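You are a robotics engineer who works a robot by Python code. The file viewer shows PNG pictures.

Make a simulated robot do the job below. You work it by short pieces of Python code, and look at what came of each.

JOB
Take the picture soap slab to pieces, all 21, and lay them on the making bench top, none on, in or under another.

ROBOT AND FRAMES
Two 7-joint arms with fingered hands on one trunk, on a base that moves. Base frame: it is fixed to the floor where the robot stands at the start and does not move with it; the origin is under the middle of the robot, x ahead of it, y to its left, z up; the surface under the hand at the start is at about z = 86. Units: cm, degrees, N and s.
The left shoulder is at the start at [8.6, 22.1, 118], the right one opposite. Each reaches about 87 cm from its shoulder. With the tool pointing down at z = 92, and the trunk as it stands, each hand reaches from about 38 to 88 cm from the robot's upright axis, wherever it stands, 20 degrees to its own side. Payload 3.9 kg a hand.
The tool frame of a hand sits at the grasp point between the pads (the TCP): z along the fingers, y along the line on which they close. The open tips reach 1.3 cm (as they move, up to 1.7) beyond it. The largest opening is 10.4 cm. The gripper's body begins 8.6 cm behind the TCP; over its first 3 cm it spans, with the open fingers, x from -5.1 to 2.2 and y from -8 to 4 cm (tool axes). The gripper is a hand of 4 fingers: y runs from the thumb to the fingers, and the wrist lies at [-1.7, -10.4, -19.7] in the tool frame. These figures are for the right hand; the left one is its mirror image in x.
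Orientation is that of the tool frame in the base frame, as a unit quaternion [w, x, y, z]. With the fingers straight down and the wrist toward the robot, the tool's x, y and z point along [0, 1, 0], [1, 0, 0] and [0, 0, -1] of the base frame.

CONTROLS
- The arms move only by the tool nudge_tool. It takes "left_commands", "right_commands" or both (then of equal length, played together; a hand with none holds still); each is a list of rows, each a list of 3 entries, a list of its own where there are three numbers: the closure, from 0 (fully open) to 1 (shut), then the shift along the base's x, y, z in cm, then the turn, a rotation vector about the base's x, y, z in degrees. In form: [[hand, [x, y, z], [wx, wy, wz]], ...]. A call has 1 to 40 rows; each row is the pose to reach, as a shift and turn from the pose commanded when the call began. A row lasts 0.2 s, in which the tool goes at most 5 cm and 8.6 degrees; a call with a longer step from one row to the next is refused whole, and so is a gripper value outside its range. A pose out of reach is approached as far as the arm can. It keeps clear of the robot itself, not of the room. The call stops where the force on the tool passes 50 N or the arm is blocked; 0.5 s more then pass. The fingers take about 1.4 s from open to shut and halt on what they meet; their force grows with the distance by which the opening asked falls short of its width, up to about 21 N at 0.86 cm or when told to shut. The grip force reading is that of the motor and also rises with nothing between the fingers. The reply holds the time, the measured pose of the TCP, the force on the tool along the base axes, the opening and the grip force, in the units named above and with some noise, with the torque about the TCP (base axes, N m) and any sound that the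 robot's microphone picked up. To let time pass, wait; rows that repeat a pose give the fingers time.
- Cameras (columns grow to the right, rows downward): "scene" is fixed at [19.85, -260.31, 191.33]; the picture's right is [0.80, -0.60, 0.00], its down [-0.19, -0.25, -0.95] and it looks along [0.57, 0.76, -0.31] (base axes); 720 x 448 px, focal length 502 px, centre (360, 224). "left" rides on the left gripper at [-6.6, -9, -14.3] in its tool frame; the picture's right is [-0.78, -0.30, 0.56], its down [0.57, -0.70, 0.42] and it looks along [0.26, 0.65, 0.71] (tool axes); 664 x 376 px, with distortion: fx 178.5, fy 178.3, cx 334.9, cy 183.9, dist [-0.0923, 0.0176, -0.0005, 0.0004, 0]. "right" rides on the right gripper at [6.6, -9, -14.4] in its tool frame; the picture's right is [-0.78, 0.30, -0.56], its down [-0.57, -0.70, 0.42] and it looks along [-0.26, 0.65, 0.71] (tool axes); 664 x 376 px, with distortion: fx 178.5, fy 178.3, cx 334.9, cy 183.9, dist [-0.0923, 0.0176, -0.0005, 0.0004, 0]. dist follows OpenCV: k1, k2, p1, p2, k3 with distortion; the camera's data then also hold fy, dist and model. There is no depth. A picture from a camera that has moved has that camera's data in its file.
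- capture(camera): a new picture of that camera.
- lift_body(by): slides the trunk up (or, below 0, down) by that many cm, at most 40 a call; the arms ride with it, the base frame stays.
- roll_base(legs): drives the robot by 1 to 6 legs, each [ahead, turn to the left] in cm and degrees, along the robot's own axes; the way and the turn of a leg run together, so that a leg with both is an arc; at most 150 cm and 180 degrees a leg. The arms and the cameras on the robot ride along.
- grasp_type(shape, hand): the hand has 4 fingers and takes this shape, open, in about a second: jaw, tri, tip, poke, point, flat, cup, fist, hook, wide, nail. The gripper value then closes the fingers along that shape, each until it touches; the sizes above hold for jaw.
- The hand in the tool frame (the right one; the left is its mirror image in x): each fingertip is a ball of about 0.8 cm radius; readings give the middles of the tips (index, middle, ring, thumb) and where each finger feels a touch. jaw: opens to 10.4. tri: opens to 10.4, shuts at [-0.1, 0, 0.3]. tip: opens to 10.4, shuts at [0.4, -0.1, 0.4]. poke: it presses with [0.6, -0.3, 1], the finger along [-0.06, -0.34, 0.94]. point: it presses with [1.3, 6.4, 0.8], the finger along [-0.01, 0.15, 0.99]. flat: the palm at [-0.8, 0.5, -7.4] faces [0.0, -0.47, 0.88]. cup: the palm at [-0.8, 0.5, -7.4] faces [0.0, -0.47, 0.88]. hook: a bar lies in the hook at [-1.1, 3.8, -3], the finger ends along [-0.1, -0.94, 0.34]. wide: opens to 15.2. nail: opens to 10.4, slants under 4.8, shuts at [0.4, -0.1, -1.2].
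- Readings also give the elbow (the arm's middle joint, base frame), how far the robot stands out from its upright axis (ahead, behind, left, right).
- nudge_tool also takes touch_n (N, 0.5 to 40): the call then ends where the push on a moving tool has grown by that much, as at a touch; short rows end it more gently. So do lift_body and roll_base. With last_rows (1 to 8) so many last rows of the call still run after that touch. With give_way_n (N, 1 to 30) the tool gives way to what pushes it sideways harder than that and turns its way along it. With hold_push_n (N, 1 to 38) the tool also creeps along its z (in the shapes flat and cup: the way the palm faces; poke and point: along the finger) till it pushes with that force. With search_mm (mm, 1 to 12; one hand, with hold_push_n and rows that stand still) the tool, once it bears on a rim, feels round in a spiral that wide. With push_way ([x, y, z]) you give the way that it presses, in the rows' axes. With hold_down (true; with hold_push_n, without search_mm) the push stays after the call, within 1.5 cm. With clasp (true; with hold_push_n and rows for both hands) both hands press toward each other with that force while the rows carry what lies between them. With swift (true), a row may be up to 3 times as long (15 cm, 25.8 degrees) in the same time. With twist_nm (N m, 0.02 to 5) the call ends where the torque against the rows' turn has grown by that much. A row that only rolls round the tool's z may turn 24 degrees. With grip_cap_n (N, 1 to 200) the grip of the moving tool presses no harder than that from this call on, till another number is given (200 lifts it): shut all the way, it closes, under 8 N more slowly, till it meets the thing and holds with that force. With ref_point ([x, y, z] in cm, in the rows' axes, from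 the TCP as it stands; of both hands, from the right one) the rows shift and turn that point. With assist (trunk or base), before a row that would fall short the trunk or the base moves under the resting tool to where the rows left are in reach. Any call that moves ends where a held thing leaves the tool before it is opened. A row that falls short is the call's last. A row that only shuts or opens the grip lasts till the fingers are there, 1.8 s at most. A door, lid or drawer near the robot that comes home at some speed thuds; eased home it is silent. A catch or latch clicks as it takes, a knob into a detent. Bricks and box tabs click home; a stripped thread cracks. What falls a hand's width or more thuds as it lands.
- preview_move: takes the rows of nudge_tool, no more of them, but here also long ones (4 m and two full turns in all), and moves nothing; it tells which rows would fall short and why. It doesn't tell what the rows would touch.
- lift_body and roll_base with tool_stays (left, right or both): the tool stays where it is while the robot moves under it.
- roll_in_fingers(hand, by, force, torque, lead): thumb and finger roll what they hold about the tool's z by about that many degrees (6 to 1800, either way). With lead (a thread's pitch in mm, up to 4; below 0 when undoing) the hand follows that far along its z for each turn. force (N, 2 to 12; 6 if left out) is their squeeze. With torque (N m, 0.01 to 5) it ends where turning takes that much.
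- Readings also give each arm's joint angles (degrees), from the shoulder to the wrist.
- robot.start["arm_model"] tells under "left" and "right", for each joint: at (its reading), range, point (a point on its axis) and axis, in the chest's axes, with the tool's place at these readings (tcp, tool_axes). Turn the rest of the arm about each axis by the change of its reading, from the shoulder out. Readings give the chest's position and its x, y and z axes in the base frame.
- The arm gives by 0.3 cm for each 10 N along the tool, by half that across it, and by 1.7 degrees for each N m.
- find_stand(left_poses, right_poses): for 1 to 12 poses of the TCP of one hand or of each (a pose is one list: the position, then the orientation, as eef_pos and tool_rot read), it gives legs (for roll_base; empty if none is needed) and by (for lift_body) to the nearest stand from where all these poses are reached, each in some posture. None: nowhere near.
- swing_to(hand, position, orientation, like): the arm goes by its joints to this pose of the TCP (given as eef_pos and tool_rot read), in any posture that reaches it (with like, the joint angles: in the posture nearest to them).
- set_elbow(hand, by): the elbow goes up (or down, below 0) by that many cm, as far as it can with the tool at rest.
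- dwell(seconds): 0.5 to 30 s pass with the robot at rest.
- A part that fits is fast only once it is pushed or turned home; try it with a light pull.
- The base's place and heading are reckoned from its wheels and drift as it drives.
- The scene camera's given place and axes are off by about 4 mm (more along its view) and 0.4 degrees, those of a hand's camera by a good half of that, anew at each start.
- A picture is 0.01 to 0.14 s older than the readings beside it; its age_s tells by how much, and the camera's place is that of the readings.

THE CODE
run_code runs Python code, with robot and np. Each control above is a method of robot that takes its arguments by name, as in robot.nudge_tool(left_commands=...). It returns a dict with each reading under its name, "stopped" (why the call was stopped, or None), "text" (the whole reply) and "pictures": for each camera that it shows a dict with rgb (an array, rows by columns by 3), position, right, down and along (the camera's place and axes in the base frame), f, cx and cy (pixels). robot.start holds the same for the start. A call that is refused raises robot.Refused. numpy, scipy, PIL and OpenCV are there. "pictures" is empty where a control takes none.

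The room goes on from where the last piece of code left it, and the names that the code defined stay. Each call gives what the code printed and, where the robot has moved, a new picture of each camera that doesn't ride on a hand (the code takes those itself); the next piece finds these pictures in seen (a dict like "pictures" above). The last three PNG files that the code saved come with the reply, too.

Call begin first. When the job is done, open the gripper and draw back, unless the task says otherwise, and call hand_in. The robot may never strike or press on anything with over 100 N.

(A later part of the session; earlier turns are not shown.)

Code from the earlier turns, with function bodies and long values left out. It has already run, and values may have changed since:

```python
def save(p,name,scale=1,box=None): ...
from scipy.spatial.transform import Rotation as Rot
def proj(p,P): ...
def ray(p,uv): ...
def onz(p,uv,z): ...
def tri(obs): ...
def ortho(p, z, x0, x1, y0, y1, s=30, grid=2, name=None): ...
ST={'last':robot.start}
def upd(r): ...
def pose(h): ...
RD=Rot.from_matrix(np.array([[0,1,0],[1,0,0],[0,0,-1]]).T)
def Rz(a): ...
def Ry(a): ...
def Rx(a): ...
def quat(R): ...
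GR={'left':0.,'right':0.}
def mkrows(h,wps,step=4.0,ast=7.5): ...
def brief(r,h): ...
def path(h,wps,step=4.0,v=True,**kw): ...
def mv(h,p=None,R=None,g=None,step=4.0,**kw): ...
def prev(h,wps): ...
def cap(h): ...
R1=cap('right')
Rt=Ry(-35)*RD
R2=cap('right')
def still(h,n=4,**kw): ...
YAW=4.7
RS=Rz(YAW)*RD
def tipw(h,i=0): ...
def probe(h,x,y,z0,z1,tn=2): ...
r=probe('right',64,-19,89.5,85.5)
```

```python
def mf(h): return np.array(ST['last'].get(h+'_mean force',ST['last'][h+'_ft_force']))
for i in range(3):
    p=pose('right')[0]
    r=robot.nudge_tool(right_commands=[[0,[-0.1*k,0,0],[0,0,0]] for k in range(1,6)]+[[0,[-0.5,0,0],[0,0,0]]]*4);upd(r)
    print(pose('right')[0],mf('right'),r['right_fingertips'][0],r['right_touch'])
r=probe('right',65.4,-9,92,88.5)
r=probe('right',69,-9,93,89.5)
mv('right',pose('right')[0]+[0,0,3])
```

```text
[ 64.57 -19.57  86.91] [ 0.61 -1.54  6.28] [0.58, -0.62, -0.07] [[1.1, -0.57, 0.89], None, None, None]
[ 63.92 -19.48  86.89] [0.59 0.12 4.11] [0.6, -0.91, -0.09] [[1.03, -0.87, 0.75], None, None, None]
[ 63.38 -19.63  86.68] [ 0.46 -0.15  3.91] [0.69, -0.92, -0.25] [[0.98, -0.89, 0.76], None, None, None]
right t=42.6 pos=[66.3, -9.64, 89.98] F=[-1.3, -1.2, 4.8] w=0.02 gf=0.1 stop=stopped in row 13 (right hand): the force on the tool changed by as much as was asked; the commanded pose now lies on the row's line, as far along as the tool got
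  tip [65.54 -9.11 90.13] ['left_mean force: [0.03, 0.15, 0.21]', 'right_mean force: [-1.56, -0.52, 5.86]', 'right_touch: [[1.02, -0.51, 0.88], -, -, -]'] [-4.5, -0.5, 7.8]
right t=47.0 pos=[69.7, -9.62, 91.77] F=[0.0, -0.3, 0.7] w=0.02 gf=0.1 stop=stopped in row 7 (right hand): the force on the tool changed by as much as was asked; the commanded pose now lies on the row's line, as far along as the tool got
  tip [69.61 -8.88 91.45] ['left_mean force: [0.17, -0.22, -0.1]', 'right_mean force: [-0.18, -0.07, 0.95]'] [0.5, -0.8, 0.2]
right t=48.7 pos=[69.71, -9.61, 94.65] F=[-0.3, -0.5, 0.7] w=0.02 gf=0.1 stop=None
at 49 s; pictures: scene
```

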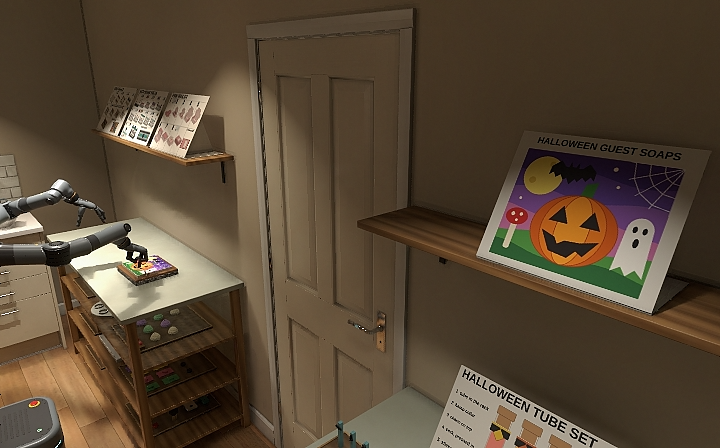

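```python
path('right',[([69.7,-9.6,97],),([60,-24,97],)])
r=upd(robot.grasp_type(shape='point',hand='right'));print(r['right_fingertips'])
def dragtest(h,d,n=2):
    for i in range(n):
        r=robot.nudge_tool(**{h+'_commands':[[GR[h],list(np.array(d)*k/5),[0,0,0]] for k in range(1,6)]+[[GR[h],list(d),[0,0,0]]]*4});upd(r)
        print('  ',pose(h)[0],mf(h),r[h+'_fingertips'][0],r.get(h+'_touch'))
for pit in [0,20]:
    mv('right',[60,-24,94],Ry(-pit)*RD)
    r=probe('right',68,-24,88.5,85.5)
    dragtest('right',[-0.6,0,0],3)
    mv('right',pose('right')[0]+[0,0,3])
save(cap('right'),'r.png',5,(270,120,420,240))
```

```text
right t=51.0 pos=[60.07, -23.97, 97.01] F=[0.3, 0.5, -0.4] w=0.02 gf=0.1 stop=None
[[1.28, 6.57, -0.11], [-1.14, -0.68, -5.4], [-2.96, -1.07, -5.66], [2.02, 3.19, -2.7]]
right t=53.3 pos=[59.87, -24.06, 94.06] F=[0.1, 0.0, 0.5] w=0.02 gf=0.1 stop=None
right t=57.6 pos=[61.81, -25.54, 86.62] F=[-0.5, 0.7, 1.2] w=0.02 gf=0.0 stop=stopped in row 13 (right hand): the force on the tool changed by as much as was asked; the commanded pose now lies on the row's line, as far along as the tool got
  tip [ 68.14 -24.13  86.49] ['left_mean force: [0.09, -0.12, 0.02]', 'right_mean force: [-0.06, -0.07, 1.24]', 'right_touch: [[1.3, 6.14, 0.71], -, -, -]'] [-0.3, -1.2, 3.6]
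   [ 61.25 -25.43  86.46] [ 0.69 -0.21  2.06] [1.31, 6.41, 0.03] [[1.28, 6.49, 0.59], None, None, None]
   [ 60.57 -25.48  86.55] [ 0.06 -0.41  2.83] [1.36, 6.22, 0.13] [[1.19, 6.21, 0.69], None, None, None]
   [ 60.06 -25.36  86.67] [0.33 0.52 1.68] [1.36, 6.22, 0.13] [[1.28, 6.25, 0.73], None, None, None]
right t=66.7 pos=[60.06, -25.55, 89.45] F=[0.0, -0.2, -0.1] w=0.00 gf=0.1 stop=None
right t=67.8 pos=[60.11, -23.77, 94.1] F=[-0.7, 0.4, -0.2] w=0.00 gf=0.0 stop=None
right t=73.1 pos=[61.98, -25.17, 85.53] F=[-0.6, -1.4, -0.5] w=0.00 gf=0.1 stop=None
  tip [ 67.97 -23.9   87.71] ['left_mean force: [-0.03, -0.09, 0.09]', 'right_mean force: [-0.06, -0.45, 0.02]'] [-0.3, -0.6, -1.1]
   [ 61.47 -25.21  85.64] [ 0.2  -0.06 -0.15] [1.27, 6.38, 0.0] None
   [ 60.87 -25.22  85.49] [-0.15 -0.06  0.26] [1.27, 6.38, 0.0] None
   [ 60.16 -25.1   85.49] [-0.12  0.08  0.36] [1.27, 6.38, 0.0] None
right t=80.5 pos=[60.25, -25.06, 88.53] F=[-1.1, -0.3, 0.4] w=0.00 gf=0.0 stop=None
at 80 s; pictures: scene, r.png
```

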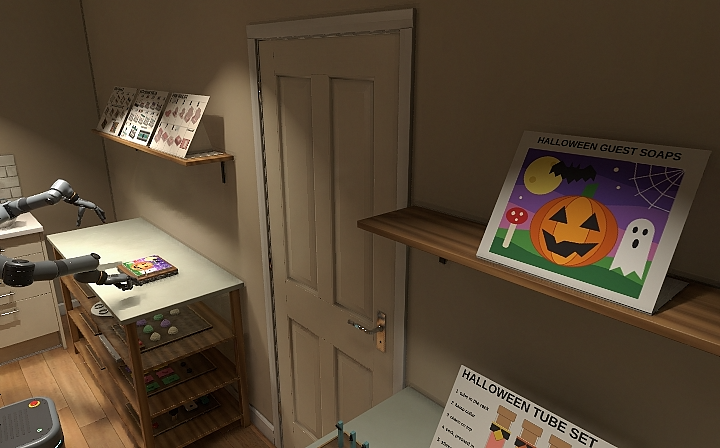

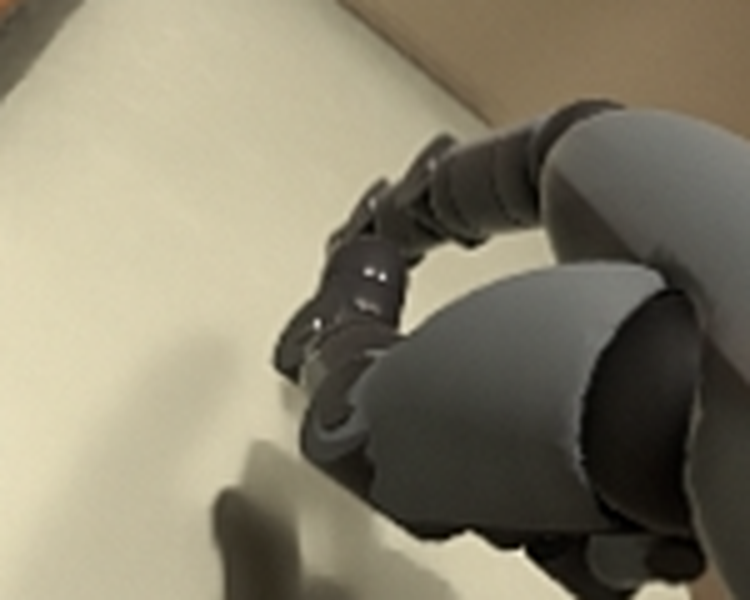

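```python
mv('right',[62,-22,100],RD)
r=upd(robot.grasp_type(shape='tip',hand='right'));r=upd(robot.grasp_type(shape='tip',hand='left'))
print(prev('right',[([72,-12,98],Ry(10)*RD)]))
mv('right',[72,-12,98],Ry(10)*RD)
R3=cap('right');print(R3['position'])
ortho(R3,90.7,60,88,-16,16,35,2,'o3.png')
mv('right',[62,-22,100],RD)
mv('left',[72,13,98],Ry(10)*RD)
L3=cap('left');print(L3['position'])
ortho(L3,90.7,60,88,-16,16,35,2,'o4.png');save(L3,'l.png',2)
print(ST['last']['text'])
```

```text
right t=81.7 pos=[62.01, -22.06, 99.9] F=[0.2, -0.6, -0.3] w=0.00 gf=0.0 stop=None
every row is in reach
right fingertips at the last pose, as now bent (base frame): [[77.5, -10.9, 96.7], [72.4, -13.1, 102.7], [72.2, -15.0, 103.6], [66.0, -12.0, 99.0]]
right t=85.4 pos=[72.01, -12.09, 98.05] F=[0.6, -1.2, 0.0] w=9.54 gf=0.0 stop=None
[ 65.7   -5.23 113.72]
right t=89.5 pos=[61.85, -22.09, 100.15] F=[0.1, -0.4, -0.8] w=9.54 gf=0.1 stop=None
left t=91.3 pos=[72.0, 13.23, 97.95] F=[-0.5, -0.6, -1.1] w=9.79 gf=0.1 stop=None
[ 65.64   6.42 113.7 ]
t: 91.3
left_eef_pos: [72.0, 13.23, 97.95]
left_tool_rot: [-0.062, 0.704, 0.705, -0.062]
left_ft_force: [-0.5, -0.6, -1.1]
left_ft_torque: [0.03, -0.02, -0.01]
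left_grip_width: 9.79
left_grip_force: 0.1
left_shape: tip
left_fingertips: [[-1.16, 5.88, 0.32], [1.18, -0.49, -4.51], [2.96, -0.72, -5.45], [-0.03, -5.99, 0.14]]
left_joint angles: [68.3, 38.6, -53.5, 75.1, 55.4, -79.0, 45.7]
left_elbow: [35.3, 32.5, 113.58]
right_eef_pos: [61.83, -22.05, 100.12]
right_tool_rot: [0.0, 0.706, 0.708, 0.001]
right_ft_force: [0.4, -1.1, 0.1]
right_ft_torque: [0.02, -0.01, -0.01]
right_grip_width: 9.54
right_grip_force: 0.1
right_shape: tip
right_fingertips: [[1.19, 5.68, 0.36], [-1.07, -0.32, -4.53], [-3.01, -0.71, -5.37], [0.01, -5.99, 0.12]]
right_joint angles: [68.0, 76.6, -60.7, 97.2, -108.8, 61.8, -138.9]
right_elbow: [25.27, -46.07, 121.16]
left joints allow a turn about the tool's z of: [60.0, -70.0]
trunk travel left (down, up): [-63.1, 30.9]
robot x, y, heading: [-0.27, 0.22, 0.1]
stands out: [78.7, 23.5, 40.2, 52.7]
chest position: [-0.08, -0.0, 117.79]
chest axes: [[1.0, 0.0, 0.0005], [0.0, 1.0, -0.0006], [-0.0005, 0.0006, 1.0]]
at 92 s; pictures: scene, o3.png, o4.png, l.png
```

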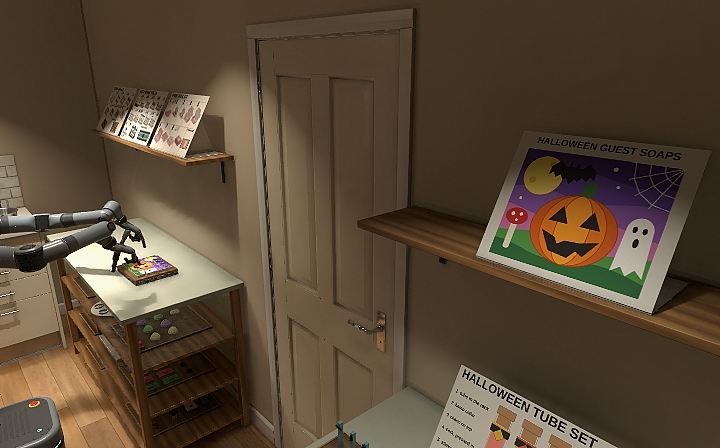

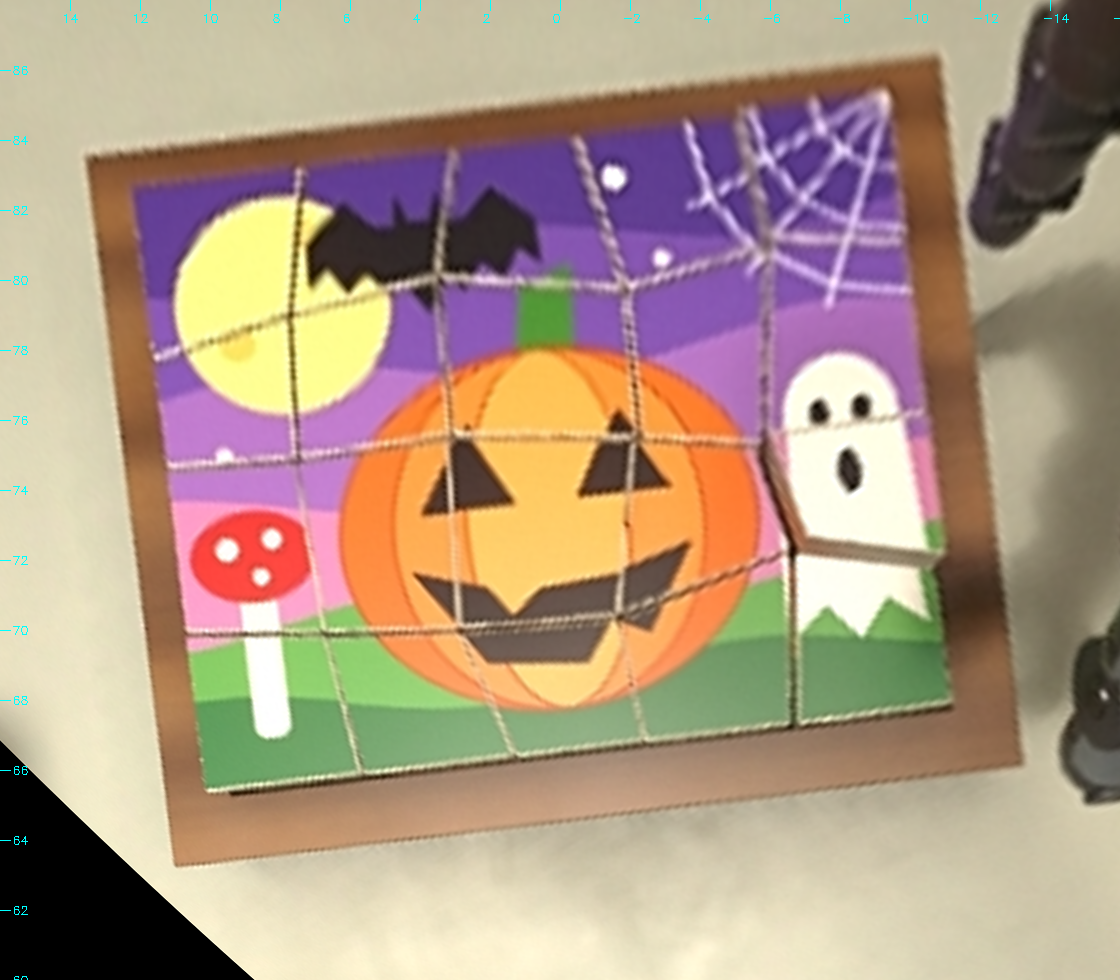

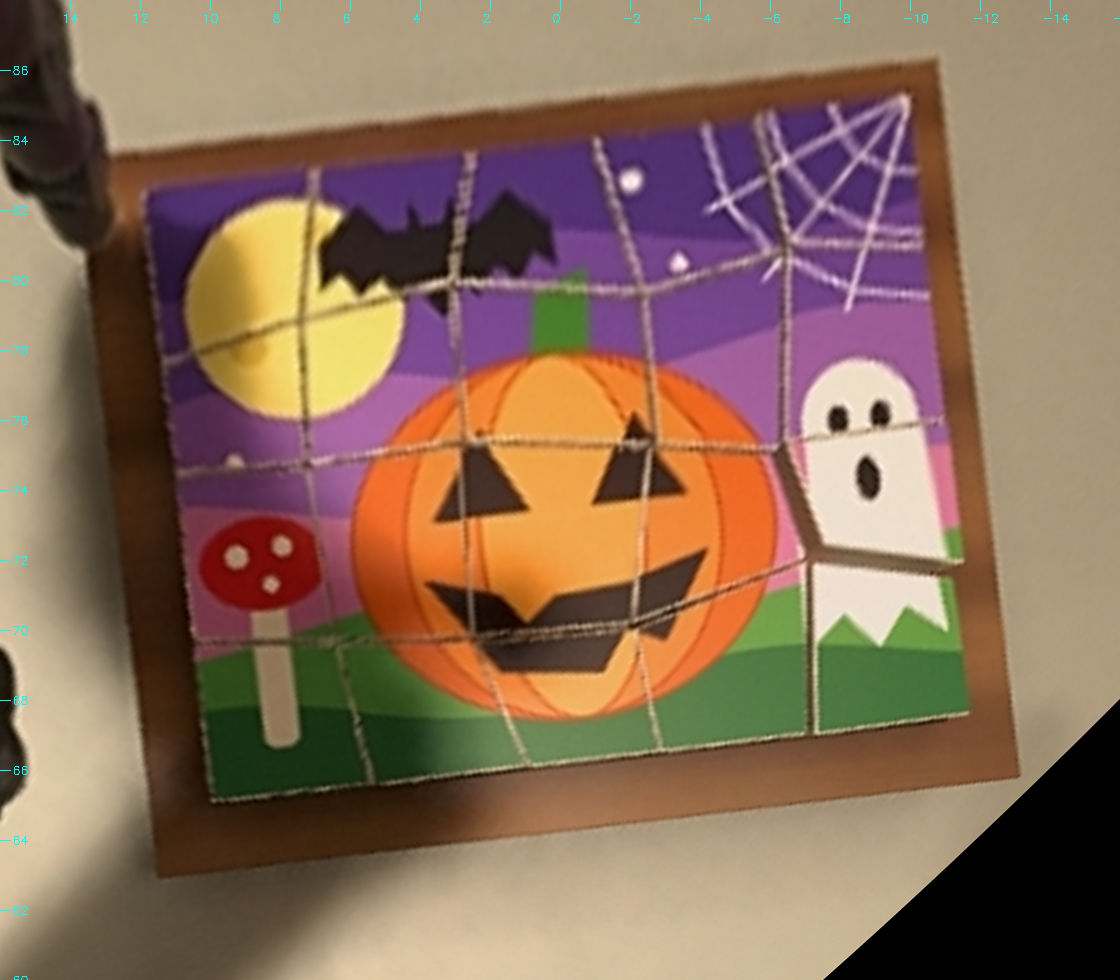

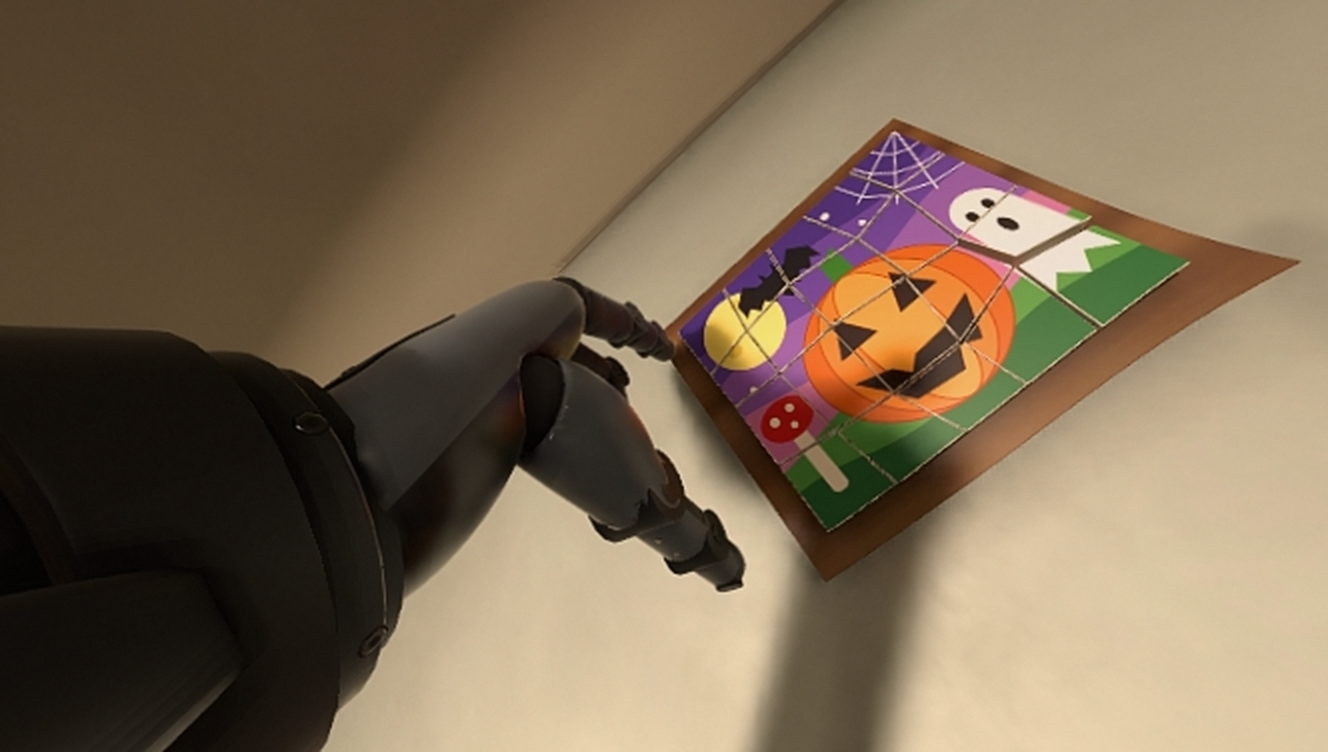

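```python
mv('left',[62,24,104],RD)
mv('right',[62,-15,100],Ry(-35)*RD)
R2=cap('right');save(R2,'rz.png',4,(60,100,360,340))
Rt=Rz(25)*Ry(-20)*RD
print(prev('right',[([73,-21,95],Rt)]))
mv('right',[73,-21,95],Rt)
R4=cap('right');save(R4,'rz2.png',4,(100,60,400,300));print(R4['position'])
print(ST['last']['right_joint angles'])
```

```text
left t=94.9 pos=[61.96, 23.86, 103.98] F=[0.1, -0.4, -0.4] w=9.79 gf=0.0 stop=None
right t=97.1 pos=[62.08, -14.9, 100.04] F=[0.4, -0.3, -0.3] w=9.54 gf=0.0 stop=None
every row is in reach
right fingertips at the last pose, as now bent (base frame): [[77.5, -17.6, 96.5], [71.8, -22.8, 99.1], [72.0, -24.8, 99.7], [68.0, -23.4, 92.7]]
right t=99.6 pos=[73.02, -20.93, 94.94] F=[-0.1, -0.1, 0.0] w=9.54 gf=0.0 stop=None
[ 58.04 -20.46 105.29]
[113.5, 50.3, -144.8, 73.3, -119.7, -12.7, -103.4]
at 100 s; pictures: scene, rz.png, rz2.png
```

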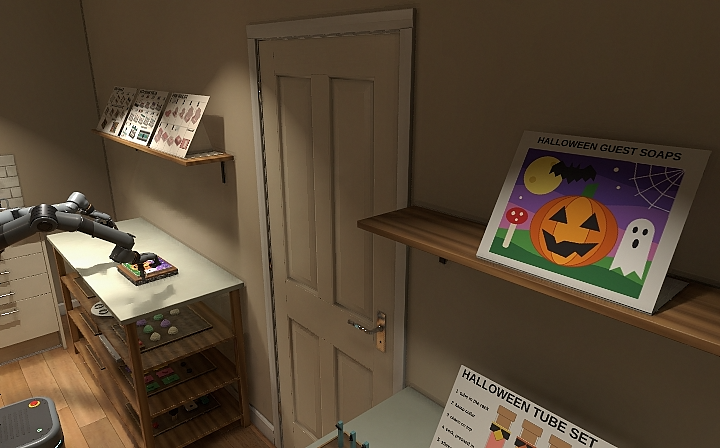

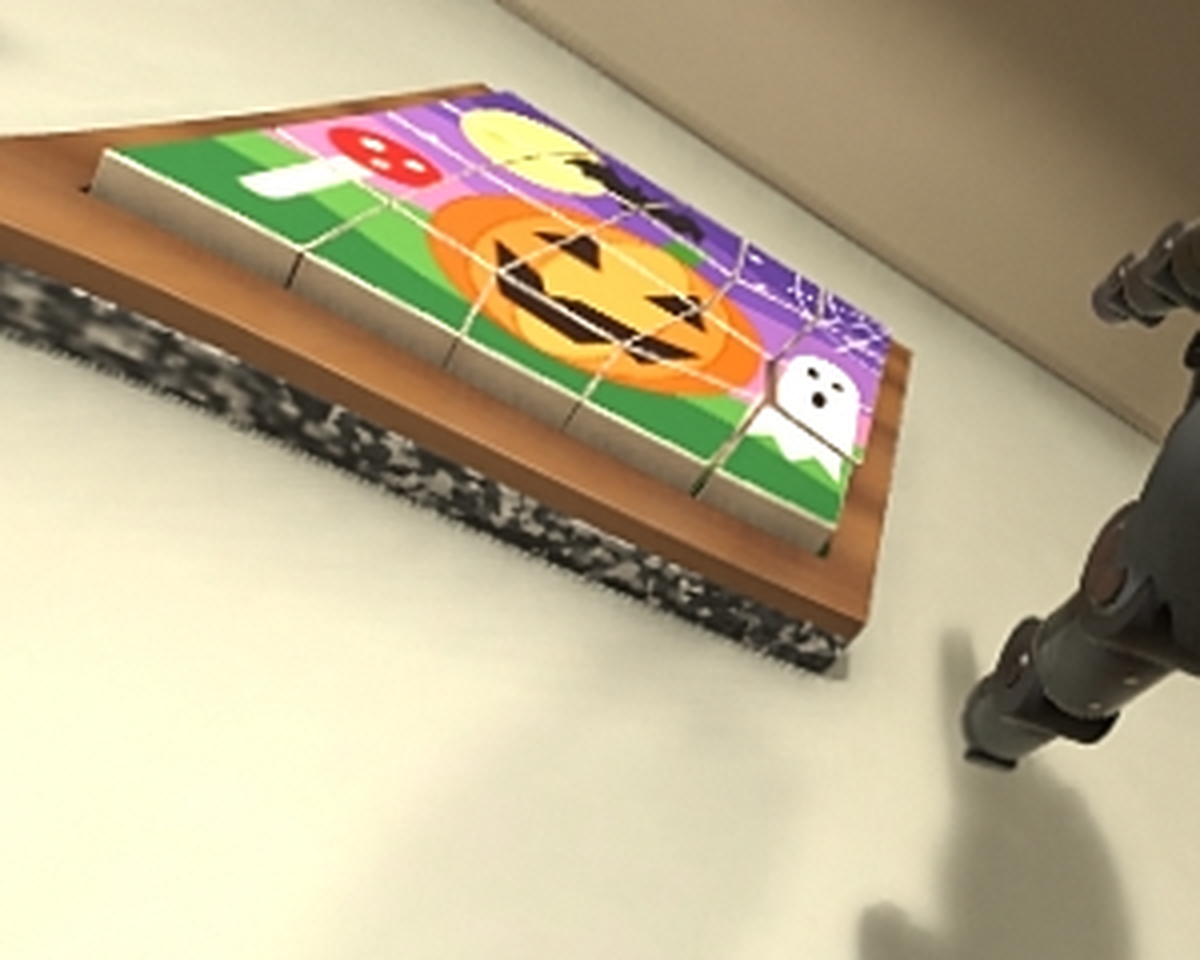

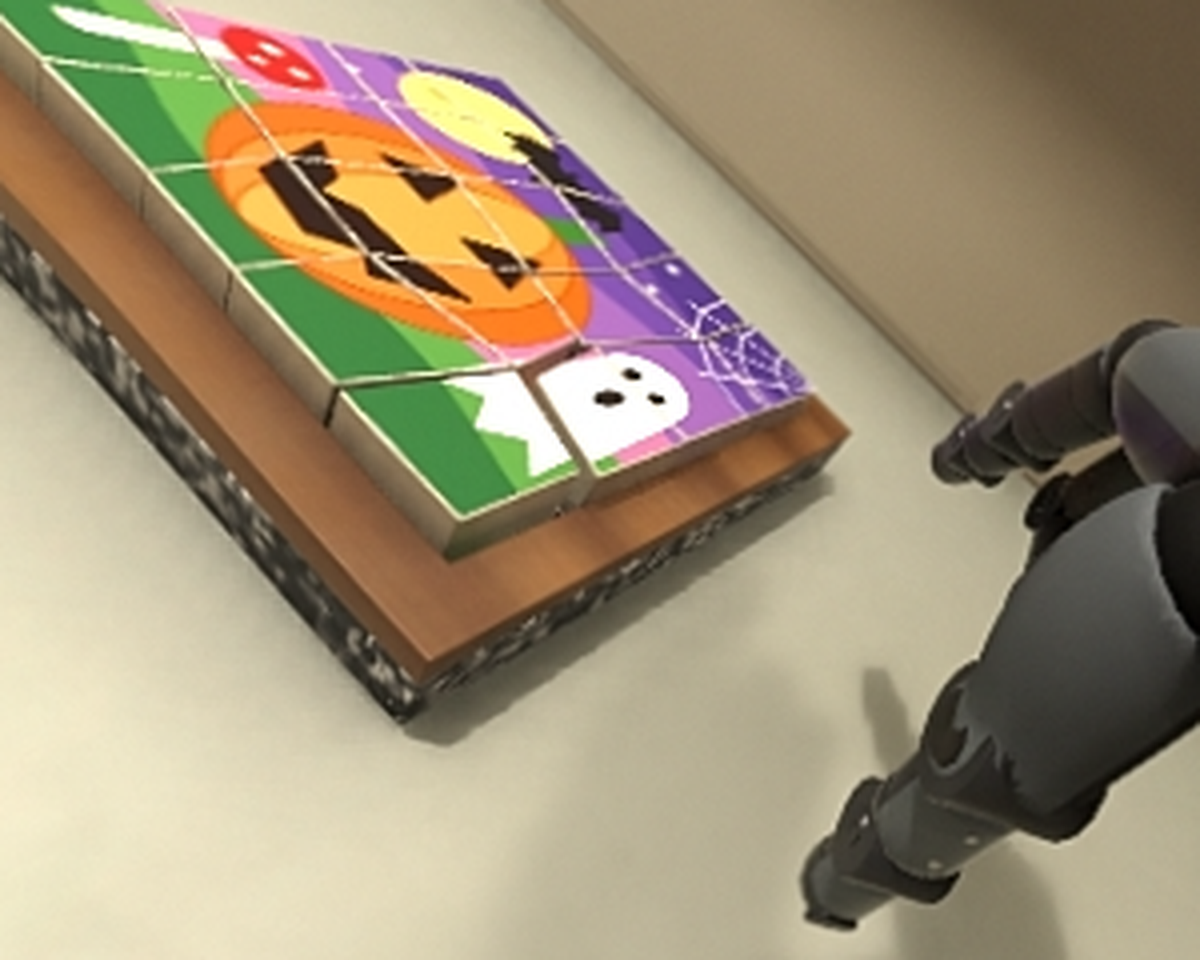

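```python
YAW=6.8
mv('right',[66,-14,97],RD)
r=upd(robot.grasp_type(shape='point',hand='right'))
RP=Ry(-6)*RD
TIPP={'right':np.array([1.3,6.4,0.0]),'left':np.array([-1.3,6.4,0.0])}
def tipto(h,P,R,**kw): return mv(h,np.array(P,float)-R.apply(TIPP[h]),R,**kw)
tipto('right',[74.1,-9.0,93.5],RP)
print(ST['last']['right_joint angles'],tipw('right'))
r=tipto('right',[74.1,-9.0,90.8],RP,step=0.15,touch_n=1.5)
r=still('right');print(tipw('right'),mf('right'),r.get('right_touch'),r['right_fingertips'][0],pose('right')[0])
P=cap('right');ortho(P,90.8,64,84,-20,0,40,2,'o3.png')
```

```text
right t=102.7 pos=[71.34, -19.17, 95.41] F=[-0.4, 0.9, -1.3] w=9.54 gf=0.0 stop=None
right t=105.2 pos=[70.95, -18.58, 95.14] F=[-1.0, 0.0, -0.1] w=0.01 gf=0.0 stop=None
[121.9, 43.7, -147.8, 82.3, -140.9, -0.2, -69.3] [ 76.34852526 -15.54900298  96.75950057]
Traceback (most recent call last):
  File "code10", line 10, in <module>
    r=tipto('right',[74.1,-9.0,90.8],RP,step=0.15,touch_n=1.5)
  File "code10", line 7, in tipto
    def tipto(h,P,R,**kw): return mv(h,np.array(P,float)-R.apply(TIPP[h]),R,**kw)
                                  ~~^^^^^^^^^^^^^^^^^^^^^^^^^^^^^^^^^^^^^^^^^^^^^
  File "code3", line 38, in mv
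    def mv(h,p=None,R=None,g=None,step=4.0,**kw): return path(h,[(p,R,g)],step,**kw)
                                                         ~~~~^^^^^^^^^^^^^^^^^^^^^^^
  File "code3", line 34, in path
    r=upd(robot.nudge_tool(**{h+'_commands':rows},**kw));GR[h]=g
          ~~~~~~~~~~~~~~~~^^^^^^^^^^^^^^^^^^^^^^^^^^^^^
Refused: the rows must be a list of 1 to 40 entries
at 105 s; pictures: scene
```

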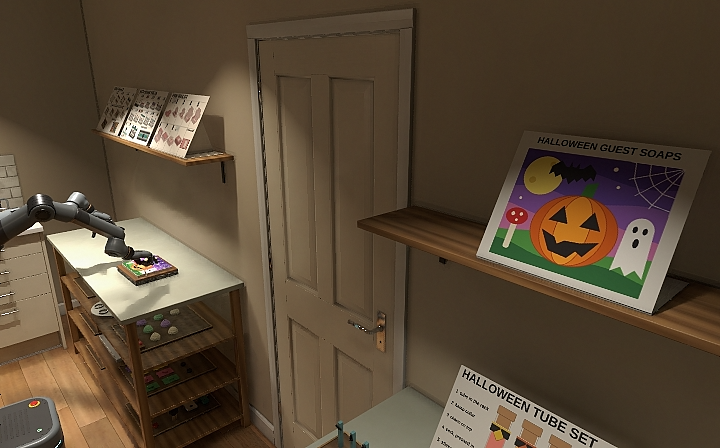

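```python
print(ST['last']['text'])
r=upd(robot.lift_body(by=12));print(brief(r,'right'))
try:
    r=upd(robot.swing_to(hand='right',position=[58,-20,112],orientation=quat(RD),like=[64.8,64,-31.2,105.2,65.2,-94,45.1]))
    print(r['text'])
except Exception as e: print('ERR',e)
```

```text
t: 105.2
left_eef_pos: [62.09, 23.81, 104.04]
left_tool_rot: [0.001, 0.707, 0.707, 0.0]
left_ft_force: [0.1, -0.6, 0.3]
left_ft_torque: [0.03, -0.01, 0.03]
left_grip_width: 9.79
left_grip_force: 0.1
left_shape: tip
left_fingertips: [[-1.16, 5.88, 0.32], [1.18, -0.49, -4.51], [2.96, -0.72, -5.45], [-0.03, -5.99, 0.14]]
left_joint angles: [49.6, 70.3, -39.6, 114.9, 57.2, -76.7, 52.3]
left_elbow: [24.6, 46.32, 114.9]
right_eef_pos: [70.95, -18.58, 95.14]
right_tool_rot: [0.07, 0.587, 0.8, 0.104]
right_ft_force: [-1.0, 0.0, -0.1]
right_ft_torque: [0.03, -0.06, 0.01]
right_grip_width: 0.01
right_grip_force: 0.0
right_shape: point
right_fingertips: [[1.28, 6.27, -0.05], [-1.08, -0.66, -5.63], [-2.96, -0.96, -6.11], [1.89, 3.02, -2.63]]
right_joint angles: [121.9, 43.7, -147.8, 82.3, -140.9, -0.2, -69.3]
right_elbow: [32.98, -28.77, 135.76]
right hand out of reach, approached as far as the arm can: row 1 (row 1: joint 3 at its end (1 is at the shoulder); short by 2.7 cm and 6.0 degrees)
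right joints allow a turn about the tool's z of: [0.0, -90.0]
trunk travel left (down, up): [-63.1, 30.9]
robot x, y, heading: [-0.27, 0.22, 0.1]
stands out: [77.7, 23.5, 53.6, 35.6]
chest position: [0.12, 0.03, 117.73]
chest axes: [[1.0, 0.0, -0.0003], [0.0, 1.0, 0.0], [0.0003, 0.0, 1.0]]
right t=107.1 pos=[71.09, -18.62, 107.25] F=[0.9, 0.7, -0.2] w=0.01 gf=0.2 stop=None
t: 111.5
left_eef_pos: [62.1, 23.78, 116.02]
left_tool_rot: [0.001, 0.707, 0.707, 0.0]
left_ft_force: [-0.3, 0.1, 1.0]
left_ft_torque: [0.0, -0.03, 0.0]
left_grip_width: 9.79
left_grip_force: 0.1
left_shape: tip
left_fingertips: [[-1.16, 5.88, 0.32], [1.18, -0.49, -4.51], [2.96, -0.72, -5.45], [-0.03, -5.99, 0.14]]
left_joint angles: [49.8, 70.2, -39.5, 114.9, 57.3, -76.8, 52.2]
left_elbow: [24.63, 46.03, 126.79]
right_eef_pos: [57.96, -19.85, 111.91]
right_tool_rot: [0.001, 0.707, 0.707, 0.001]
right_ft_force: [-0.3, -0.3, 0.5]
right_ft_torque: [0.0, 0.02, 0.01]
right_grip_width: 0.01
right_grip_force: 0.0
right_shape: point
right_fingertips: [[1.28, 6.27, -0.05], [-1.08, -0.66, -5.63], [-2.96, -0.96, -6.11], [1.89, 3.02, -2.63]]
right_joint angles: [48.0, 72.6, -46.6, 124.9, 51.1, -74.8, 63.4]
right_elbow: [23.59, -46.74, 126.8]
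trunk travel left (down, up): [-75.0, 19.0]
robot x, y, heading: [-0.27, 0.22, 0.1]
stands out: [68.8, 23.5, 53.6, 53.8]
chest position: [0.01, 0.0, 129.55]
chest axes: [[1.0, 0.0, -0.0002], [0.0, 1.0, 0.0], [0.0002, 0.0, 1.0]]
at 111 s; pictures: scene
```

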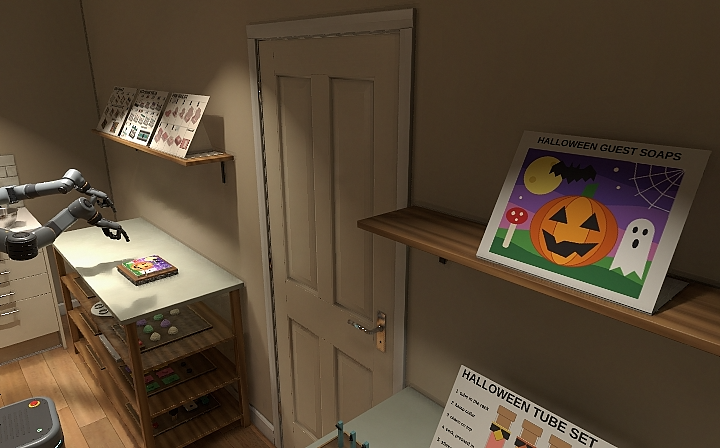

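```python
r=upd(robot.lift_body(by=-12));print(brief(r,'right'))
class Short(Exception): pass
def path(h,wps,step=4.0,v=True,**kw):
    rows,g=mkrows(h,wps,step)
    r=upd(robot.nudge_tool(**{h+'_commands':rows},**kw));GR[h]=g
    if v: print(brief(r,h))
    ex=[x for x in r['text'].split('\n') if any(k in x for k in ['sound','heard','thud','click','reach','slip','left the'])]
    if ex: print('  !!',ex)
    if 'out of reach' in r['text']: raise Short(r['text'])
    if r['stopped'] and 'touch_n' not in kw: raise Short(r['stopped'])
    return r
RS=Rz(YAW)*RD
print(prev('right',[([83,-7,91],RS),([83,3,91],RS),([68,3,91],Rz(25)*RD),([57,-20,88],RS),([57,-37,88],RD),([80,-35,88],RD)]))
print(prev('left',[([81,10,91],RS),([82,0,91],RS),([68,0,91],Rz(25)*RD),([57,20,88],RS),([57,37,88],RD),([80,35,88],RD)]))
tipto('right',[74.1,-9.0,94],RP)
print(ST['last']['right_joint angles'],tipw('right'))
tipto('right',[74.1,-9.0,92.6],RP)
r=tipto('right',[74.1,-9.0,90.8],RP,step=0.1,touch_n=1.5)
r=still('right');print(tipw('right'),mf('right'),r.get('right_touch'),r['right_fingertips'][0],pose('right')[0])
P=cap('right');ortho(P,90.8,64,84,-20,0,40,2,'o3.png')
```

```text
right t=113.5 pos=[57.94, -19.98, 100.14] F=[0.1, -0.3, 0.3] w=0.01 gf=0.1 stop=None
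right hand would fall short: row 2, 3 (row 2: the arm is stretched; short by 1.4 cm and 0.0 degrees; another posture of the arm reaches the last pose; with assist the robot looks for a place from which the rows are in reach)
right fingertips at the last pose, as now bent (base frame): [[86.4, -33.7, 87.8], [79.4, -36.1, 93.5], [79.1, -38.0, 94.0], [83.1, -33.1, 90.5]]
left hand would fall short: row 3 (row 3: the arm is stretched; short by 5.3 cm and 0.0 degrees; another posture of the arm reaches the last pose; with assist the robot looks for a place from which the rows are in reach)
left fingertips at the last pose, as now bent (base frame): [[85.8, 33.9, 87.7], [79.6, 36.2, 92.5], [79.3, 38.1, 93.4], [74.0, 35.1, 87.9]]
right t=115.0 pos=[67.74, -10.22, 93.15] F=[0.4, -0.1, -0.7] w=0.01 gf=0.0 stop=None
[55.3, 45.8, -59.4, 98.9, 31.6, -70.2, 66.6] [73.9849369  -8.99317962 93.82042888]
right t=115.6 pos=[67.8, -10.46, 91.87] F=[0.2, 0.9, -0.6] w=0.01 gf=0.0 stop=None
right t=119.6 pos=[67.75, -10.22, 90.52] F=[-0.1, -0.3, 0.2] w=9.61 gf=0.0 stop=stopped in row 17 (right hand): the force on the tool changed by as much as was asked; the commanded pose now lies on the row's line, as far along as the tool got
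[74.05254286 -8.98252416 91.21305955] [0.32 0.15 0.74] [[1.28, 6.1, 0.57], None, None, None] [1.22, 6.31, 0.0] [ 67.78 -10.21  90.54]
at 121 s; pictures: scene, o3.png
```

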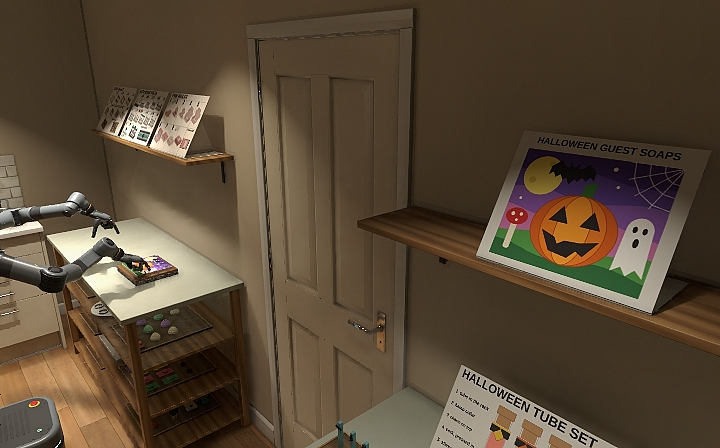

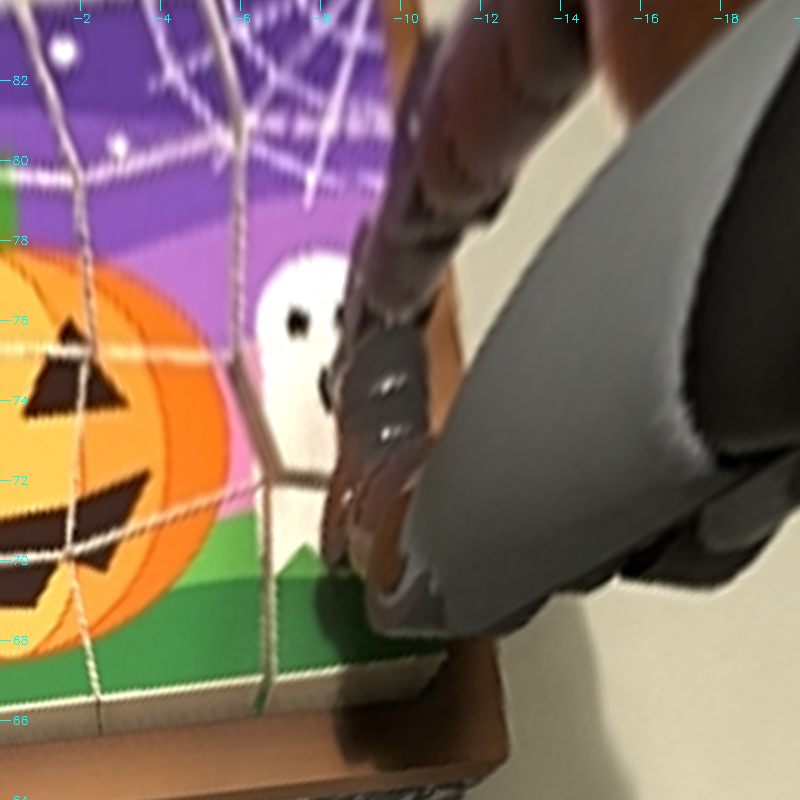

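```python
EX=np.array([np.cos(np.radians(YAW)),np.sin(np.radians(YAW)),0]);EY=np.array([-EX[1],EX[0],0]);EZ=np.array([0,0,1.])
def drag(h,d,push=2,step=0.25,pre=3):
    d=np.array(d,float);n=int(np.ceil(np.linalg.norm(d)/step))
    rows=[[GR[h],[0,0,0],[0,0,0]]]*pre+[[GR[h],(d*k/n).tolist(),[0,0,0]] for k in range(1,n+1)]
    r=upd(robot.nudge_tool(**{h+'_commands':rows},hold_push_n=push,push_way=[0,0,-1]))
    print(brief(r,h),tipw(h).round(2),r.get(h+'_touch'));return r
r=drag('right',-1.5*EY)
mv('right',pose('right')[0]+[0,0,2.5])
mv('right',[72,-17,95],RD)
P=cap('right');ortho(P,90.5,64,84,-20,0,40,2,'o3.png');save(P,'rz.png',4,(100,60,400,300))
```

```text
right t=122.6 pos=[67.95, -11.7, 90.47] F=[-0.2, 1.9, 1.7] w=0.00 gf=0.1 stop=None [ 74.22 -10.45  91.16] [[1.31, 6.21, 0.5], None, None, None]
right t=123.2 pos=[67.82, -11.81, 92.86] F=[-0.7, 0.4, 0.2] w=9.60 gf=0.0 stop=None
right t=124.1 pos=[72.05, -16.88, 95.13] F=[0.1, -0.7, -0.4] w=9.60 gf=0.1 stop=None
at 124 s; pictures: scene, o3.png, rz.png
```

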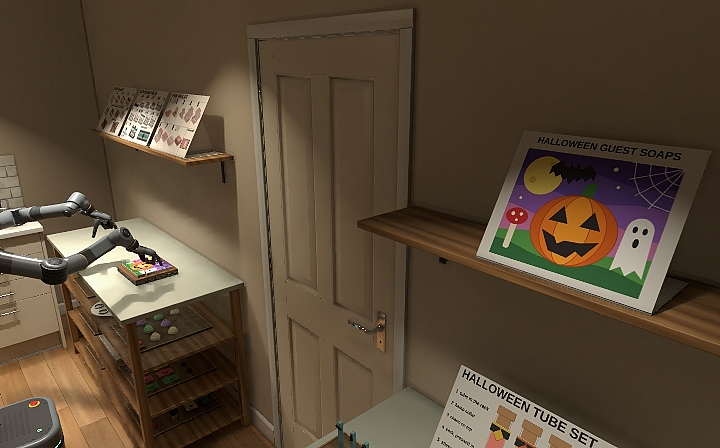

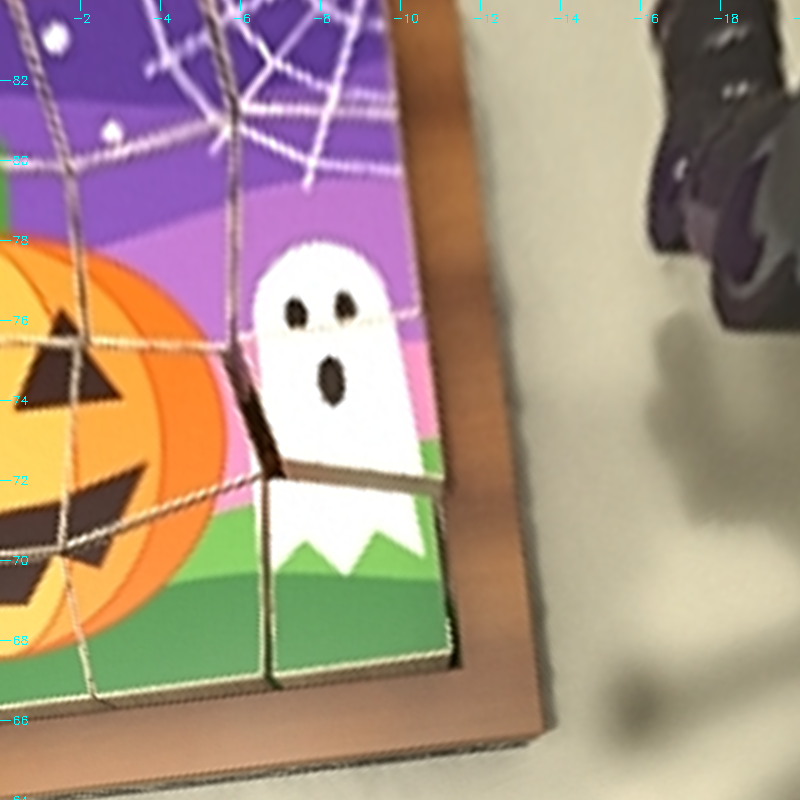

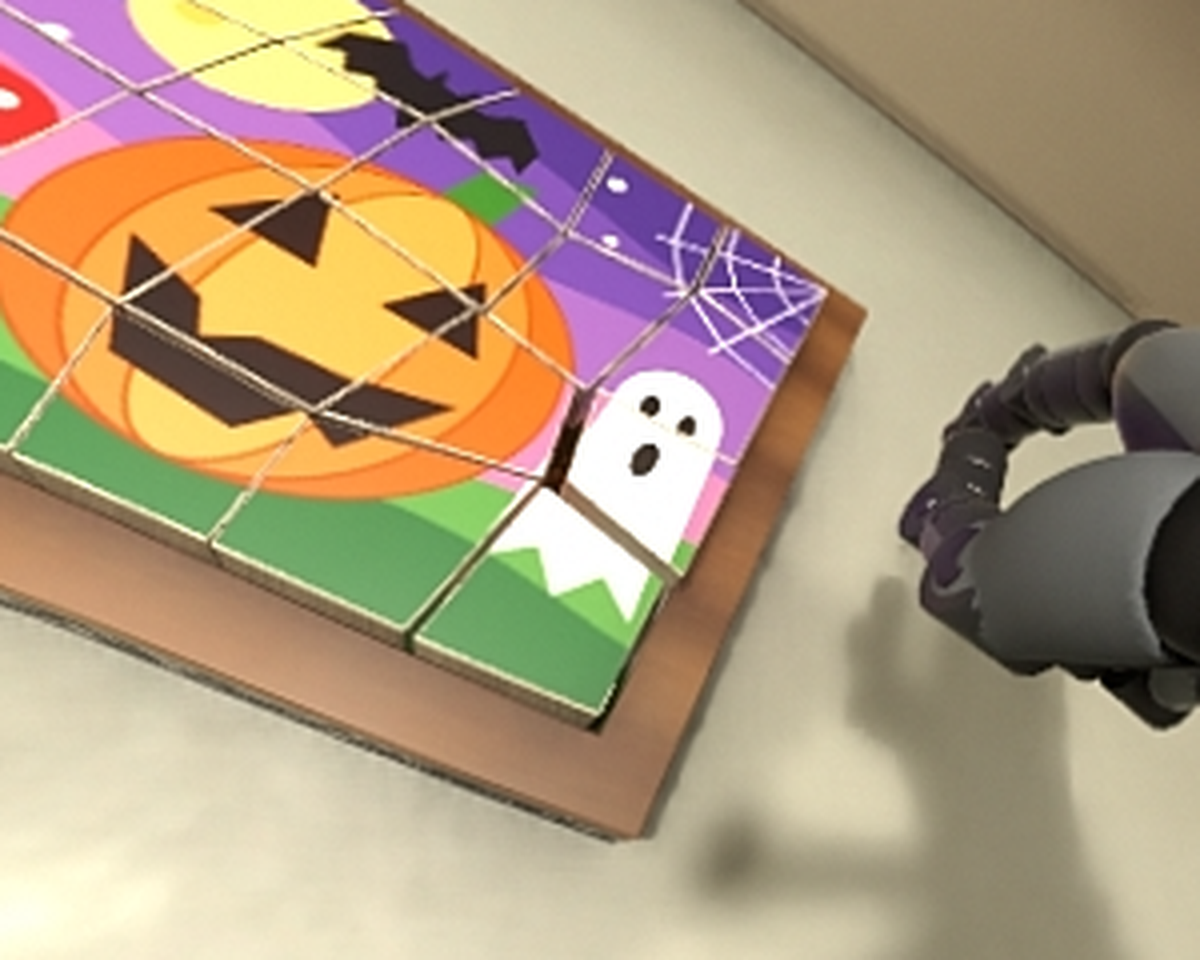

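```python
tipto('right',[68,-25,95],RP);tipto('right',[68,-25,87.5],RP)
r=tipto('right',[68,-25,86],RP,step=0.1,touch_n=2)
for d in [[-1.5,0,0],[-1,0,0],[-1,0,0],[0,-1.5,0],[0,-1,0],[0,-1,0],[0,1.5,0],[0,1,0],[1.5,0,0],[1,0,0]]:
    r=drag('right',d,push=6,pre=2)
mv('right',pose('right')[0]+[0,0,8])
```

```text
right t=126.1 pos=[61.79, -26.45, 94.24] F=[-0.6, -1.2, 0.0] w=9.60 gf=0.0 stop=None
right t=127.6 pos=[61.73, -26.19, 86.81] F=[0.5, 0.1, 0.1] w=9.60 gf=0.1 stop=None
right t=130.6 pos=[61.63, -26.29, 85.98] F=[-0.7, -0.5, 0.5] w=0.01 gf=0.1 stop=stopped in row 12 (right hand): the force on the tool changed by as much as was asked; the commanded pose now lies on the row's line, as far along as the tool got
right t=132.7 pos=[60.29, -26.25, 85.6] F=[2.7, -0.1, 6.7] w=0.01 gf=0.1 stop=None [ 66.67 -24.93  86.55] [[1.28, 6.42, 0.42], None, None, None]
right t=134.3 pos=[59.27, -26.26, 85.84] F=[2.9, -0.1, 5.4] w=9.59 gf=0.0 stop=None [ 65.46 -24.93  86.63] [[1.35, 6.07, 0.51], None, None, None]
right t=135.9 pos=[58.37, -26.3, 85.71] F=[2.3, -0.2, 5.8] w=0.02 gf=0.0 stop=None [ 64.65 -24.97  86.49] [[1.3, 6.3, 0.52], None, None, None]
right t=138.0 pos=[58.1, -27.65, 85.92] F=[0.1, 1.8, 6.6] w=9.60 gf=0.1 stop=None [ 63.95 -26.33  86.55] [[1.26, 6.16, 0.59], None, None, None]
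right t=139.7 pos=[58.1, -28.61, 85.74] F=[-0.8, 3.1, 5.3] w=0.01 gf=0.1 stop=None [ 64.44 -27.18  86.52] [[1.27, 6.25, 0.44], None, None, None]
right t=141.3 pos=[58.04, -29.61, 85.79] F=[0.3, 2.1, 6.2] w=0.01 gf=0.0 stop=None [ 64.38 -28.18  86.58] [[1.24, 6.29, 0.49], None, None, None]
right t=143.3 pos=[58.13, -28.62, 85.85] F=[-0.9, -3.2, 6.6] w=9.60 gf=0.1 stop=None [ 64.31 -27.36  86.63] [[1.28, 6.19, 0.56], None, None, None]
right t=144.8 pos=[58.15, -27.47, 85.76] F=[-0.7, -3.5, 6.2] w=9.60 gf=0.0 stop=None [ 64.33 -26.21  86.54] [[1.26, 6.16, 0.55], None, None, None]
right t=146.7 pos=[59.58, -27.22, 85.75] F=[-2.0, -1.0, 5.4] w=9.60 gf=0.0 stop=None [ 65.86 -25.82  86.44] [[1.34, 6.2, 0.53], None, None, None]
right t=148.3 pos=[60.6, -27.24, 85.74] F=[-3.5, -0.7, 5.9] w=9.60 gf=0.0 stop=None [ 66.78 -25.92  86.48] [[1.23, 6.19, 0.56], None, None, None]
right t=149.2 pos=[60.48, -27.39, 93.42] F=[0.4, 0.5, 0.1] w=9.60 gf=0.1 stop=None
at 149 s; pictures: scene
```

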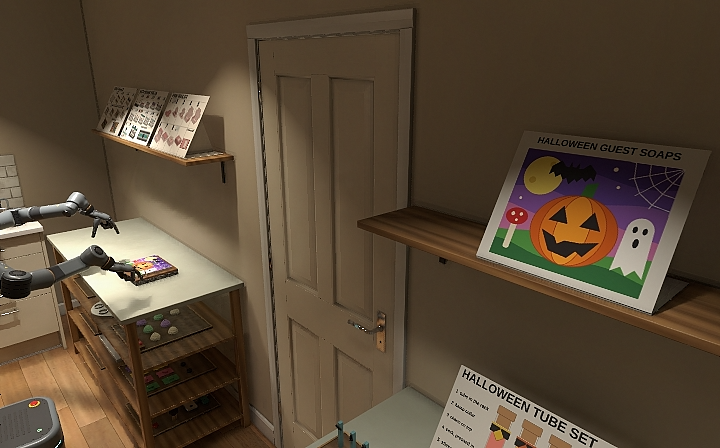

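```python
for pit in [17,27]:
    R=Ry(-pit)*RD
    tipto('right',[70,-25,90],R,v=False);tipto('right',[70,-25,87.4],R,v=False)
    r=tipto('right',[70,-25,86],R,step=0.1,touch_n=2)
    for d in [[-1.5,0,0],[-1,0,0],[0,-1.5,0],[0,-1,0],[1.5,0,0],[1,0,0]]:
        r=drag('right',d,push=5,pre=2)
    mv('right',pose('right')[0]+[0,0,4])
```

```text
right t=153.3 pos=[63.77, -26.26, 84.69] F=[-0.9, -0.2, 1.0] w=9.60 gf=0.1 stop=stopped in row 11 (right hand): the force on the tool changed by as much as was asked; the commanded pose now lies on the row's line, as far along as the tool got
right t=155.4 pos=[62.41, -26.29, 84.55] F=[2.9, -0.3, 5.4] w=0.00 gf=0.1 stop=None [ 68.68 -24.96  86.6 ] [[1.28, 6.28, 0.5], None, None, None]
right t=156.9 pos=[61.47, -26.27, 84.6] F=[2.0, -0.5, 4.8] w=9.63 gf=0.1 stop=None [ 67.4  -24.99  86.44] [[1.28, 5.99, 0.54], None, None, None]
right t=159.0 pos=[61.35, -27.58, 84.65] F=[-1.2, 1.0, 5.2] w=0.00 gf=0.1 stop=None [ 67.28 -26.27  86.48] [[1.32, 6.09, 0.53], None, None, None]
right t=160.5 pos=[61.41, -28.58, 84.66] F=[0.5, 1.9, 3.9] w=9.59 gf=0.1 stop=None [ 67.4  -27.23  86.65] [[1.31, 6.12, 0.53], None, None, None]
right t=162.6 pos=[62.72, -28.75, 84.65] F=[-1.8, -0.4, 4.7] w=0.00 gf=0.1 stop=None [ 68.73 -27.47  86.54] [[1.29, 6.16, 0.5], None, None, None]
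right t=164.3 pos=[63.66, -28.79, 84.65] F=[-2.7, -0.1, 6.3] w=9.60 gf=0.0 stop=None [ 69.6  -27.47  86.55] [[1.31, 5.95, 0.49], None, None, None]
right t=165.0 pos=[63.86, -28.71, 88.18] F=[-0.7, 0.5, -0.2] w=9.60 gf=0.0 stop=None
right t=168.3 pos=[64.26, -26.34, 84.15] F=[0.0, 0.6, 1.2] w=9.60 gf=0.1 stop=stopped in row 7 (right hand): the force on the tool changed by as much as was asked; the commanded pose now lies on the row's line, as far along as the tool got
right t=170.4 pos=[62.84, -26.25, 84.14] F=[2.1, 1.0, 6.0] w=9.60 gf=0.1 stop=None [ 68.43 -24.96  87.  ] [None, None, None, [1.68, 0.42, -1.86]]
right t=171.9 pos=[61.79, -26.27, 84.27] F=[1.2, 0.4, 5.4] w=9.60 gf=0.1 stop=None [ 67.37 -24.97  87.14] [None, None, None, [1.8, 0.34, -1.77]]
right t=173.9 pos=[61.72, -27.69, 84.21] F=[1.2, 0.6, 5.3] w=9.60 gf=0.0 stop=None [ 67.31 -26.38  87.07] [None, None, None, [1.69, 0.37, -1.72]]
right t=175.5 pos=[61.64, -28.7, 84.2] F=[-1.3, 1.8, 4.4] w=9.60 gf=0.0 stop=None [ 67.22 -27.4   87.07] [None, None, None, [1.67, 0.44, -1.78]]
right t=177.6 pos=[63.21, -28.89, 84.23] F=[-1.8, 0.6, 4.7] w=9.60 gf=0.0 stop=None [ 68.79 -27.59  87.11] [None, None, None, [1.72, 0.42, -1.8]]
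right t=179.3 pos=[64.17, -28.83, 84.19] F=[-1.1, 0.5, 4.1] w=9.60 gf=0.0 stop=None [ 69.76 -27.52  87.05] [None, None, None, [1.75, 0.53, -1.83]]
right t=180.0 pos=[64.26, -28.7, 87.96] F=[0.0, 0.9, -0.1] w=9.60 gf=0.1 stop=None
at 180 s; pictures: scene
```

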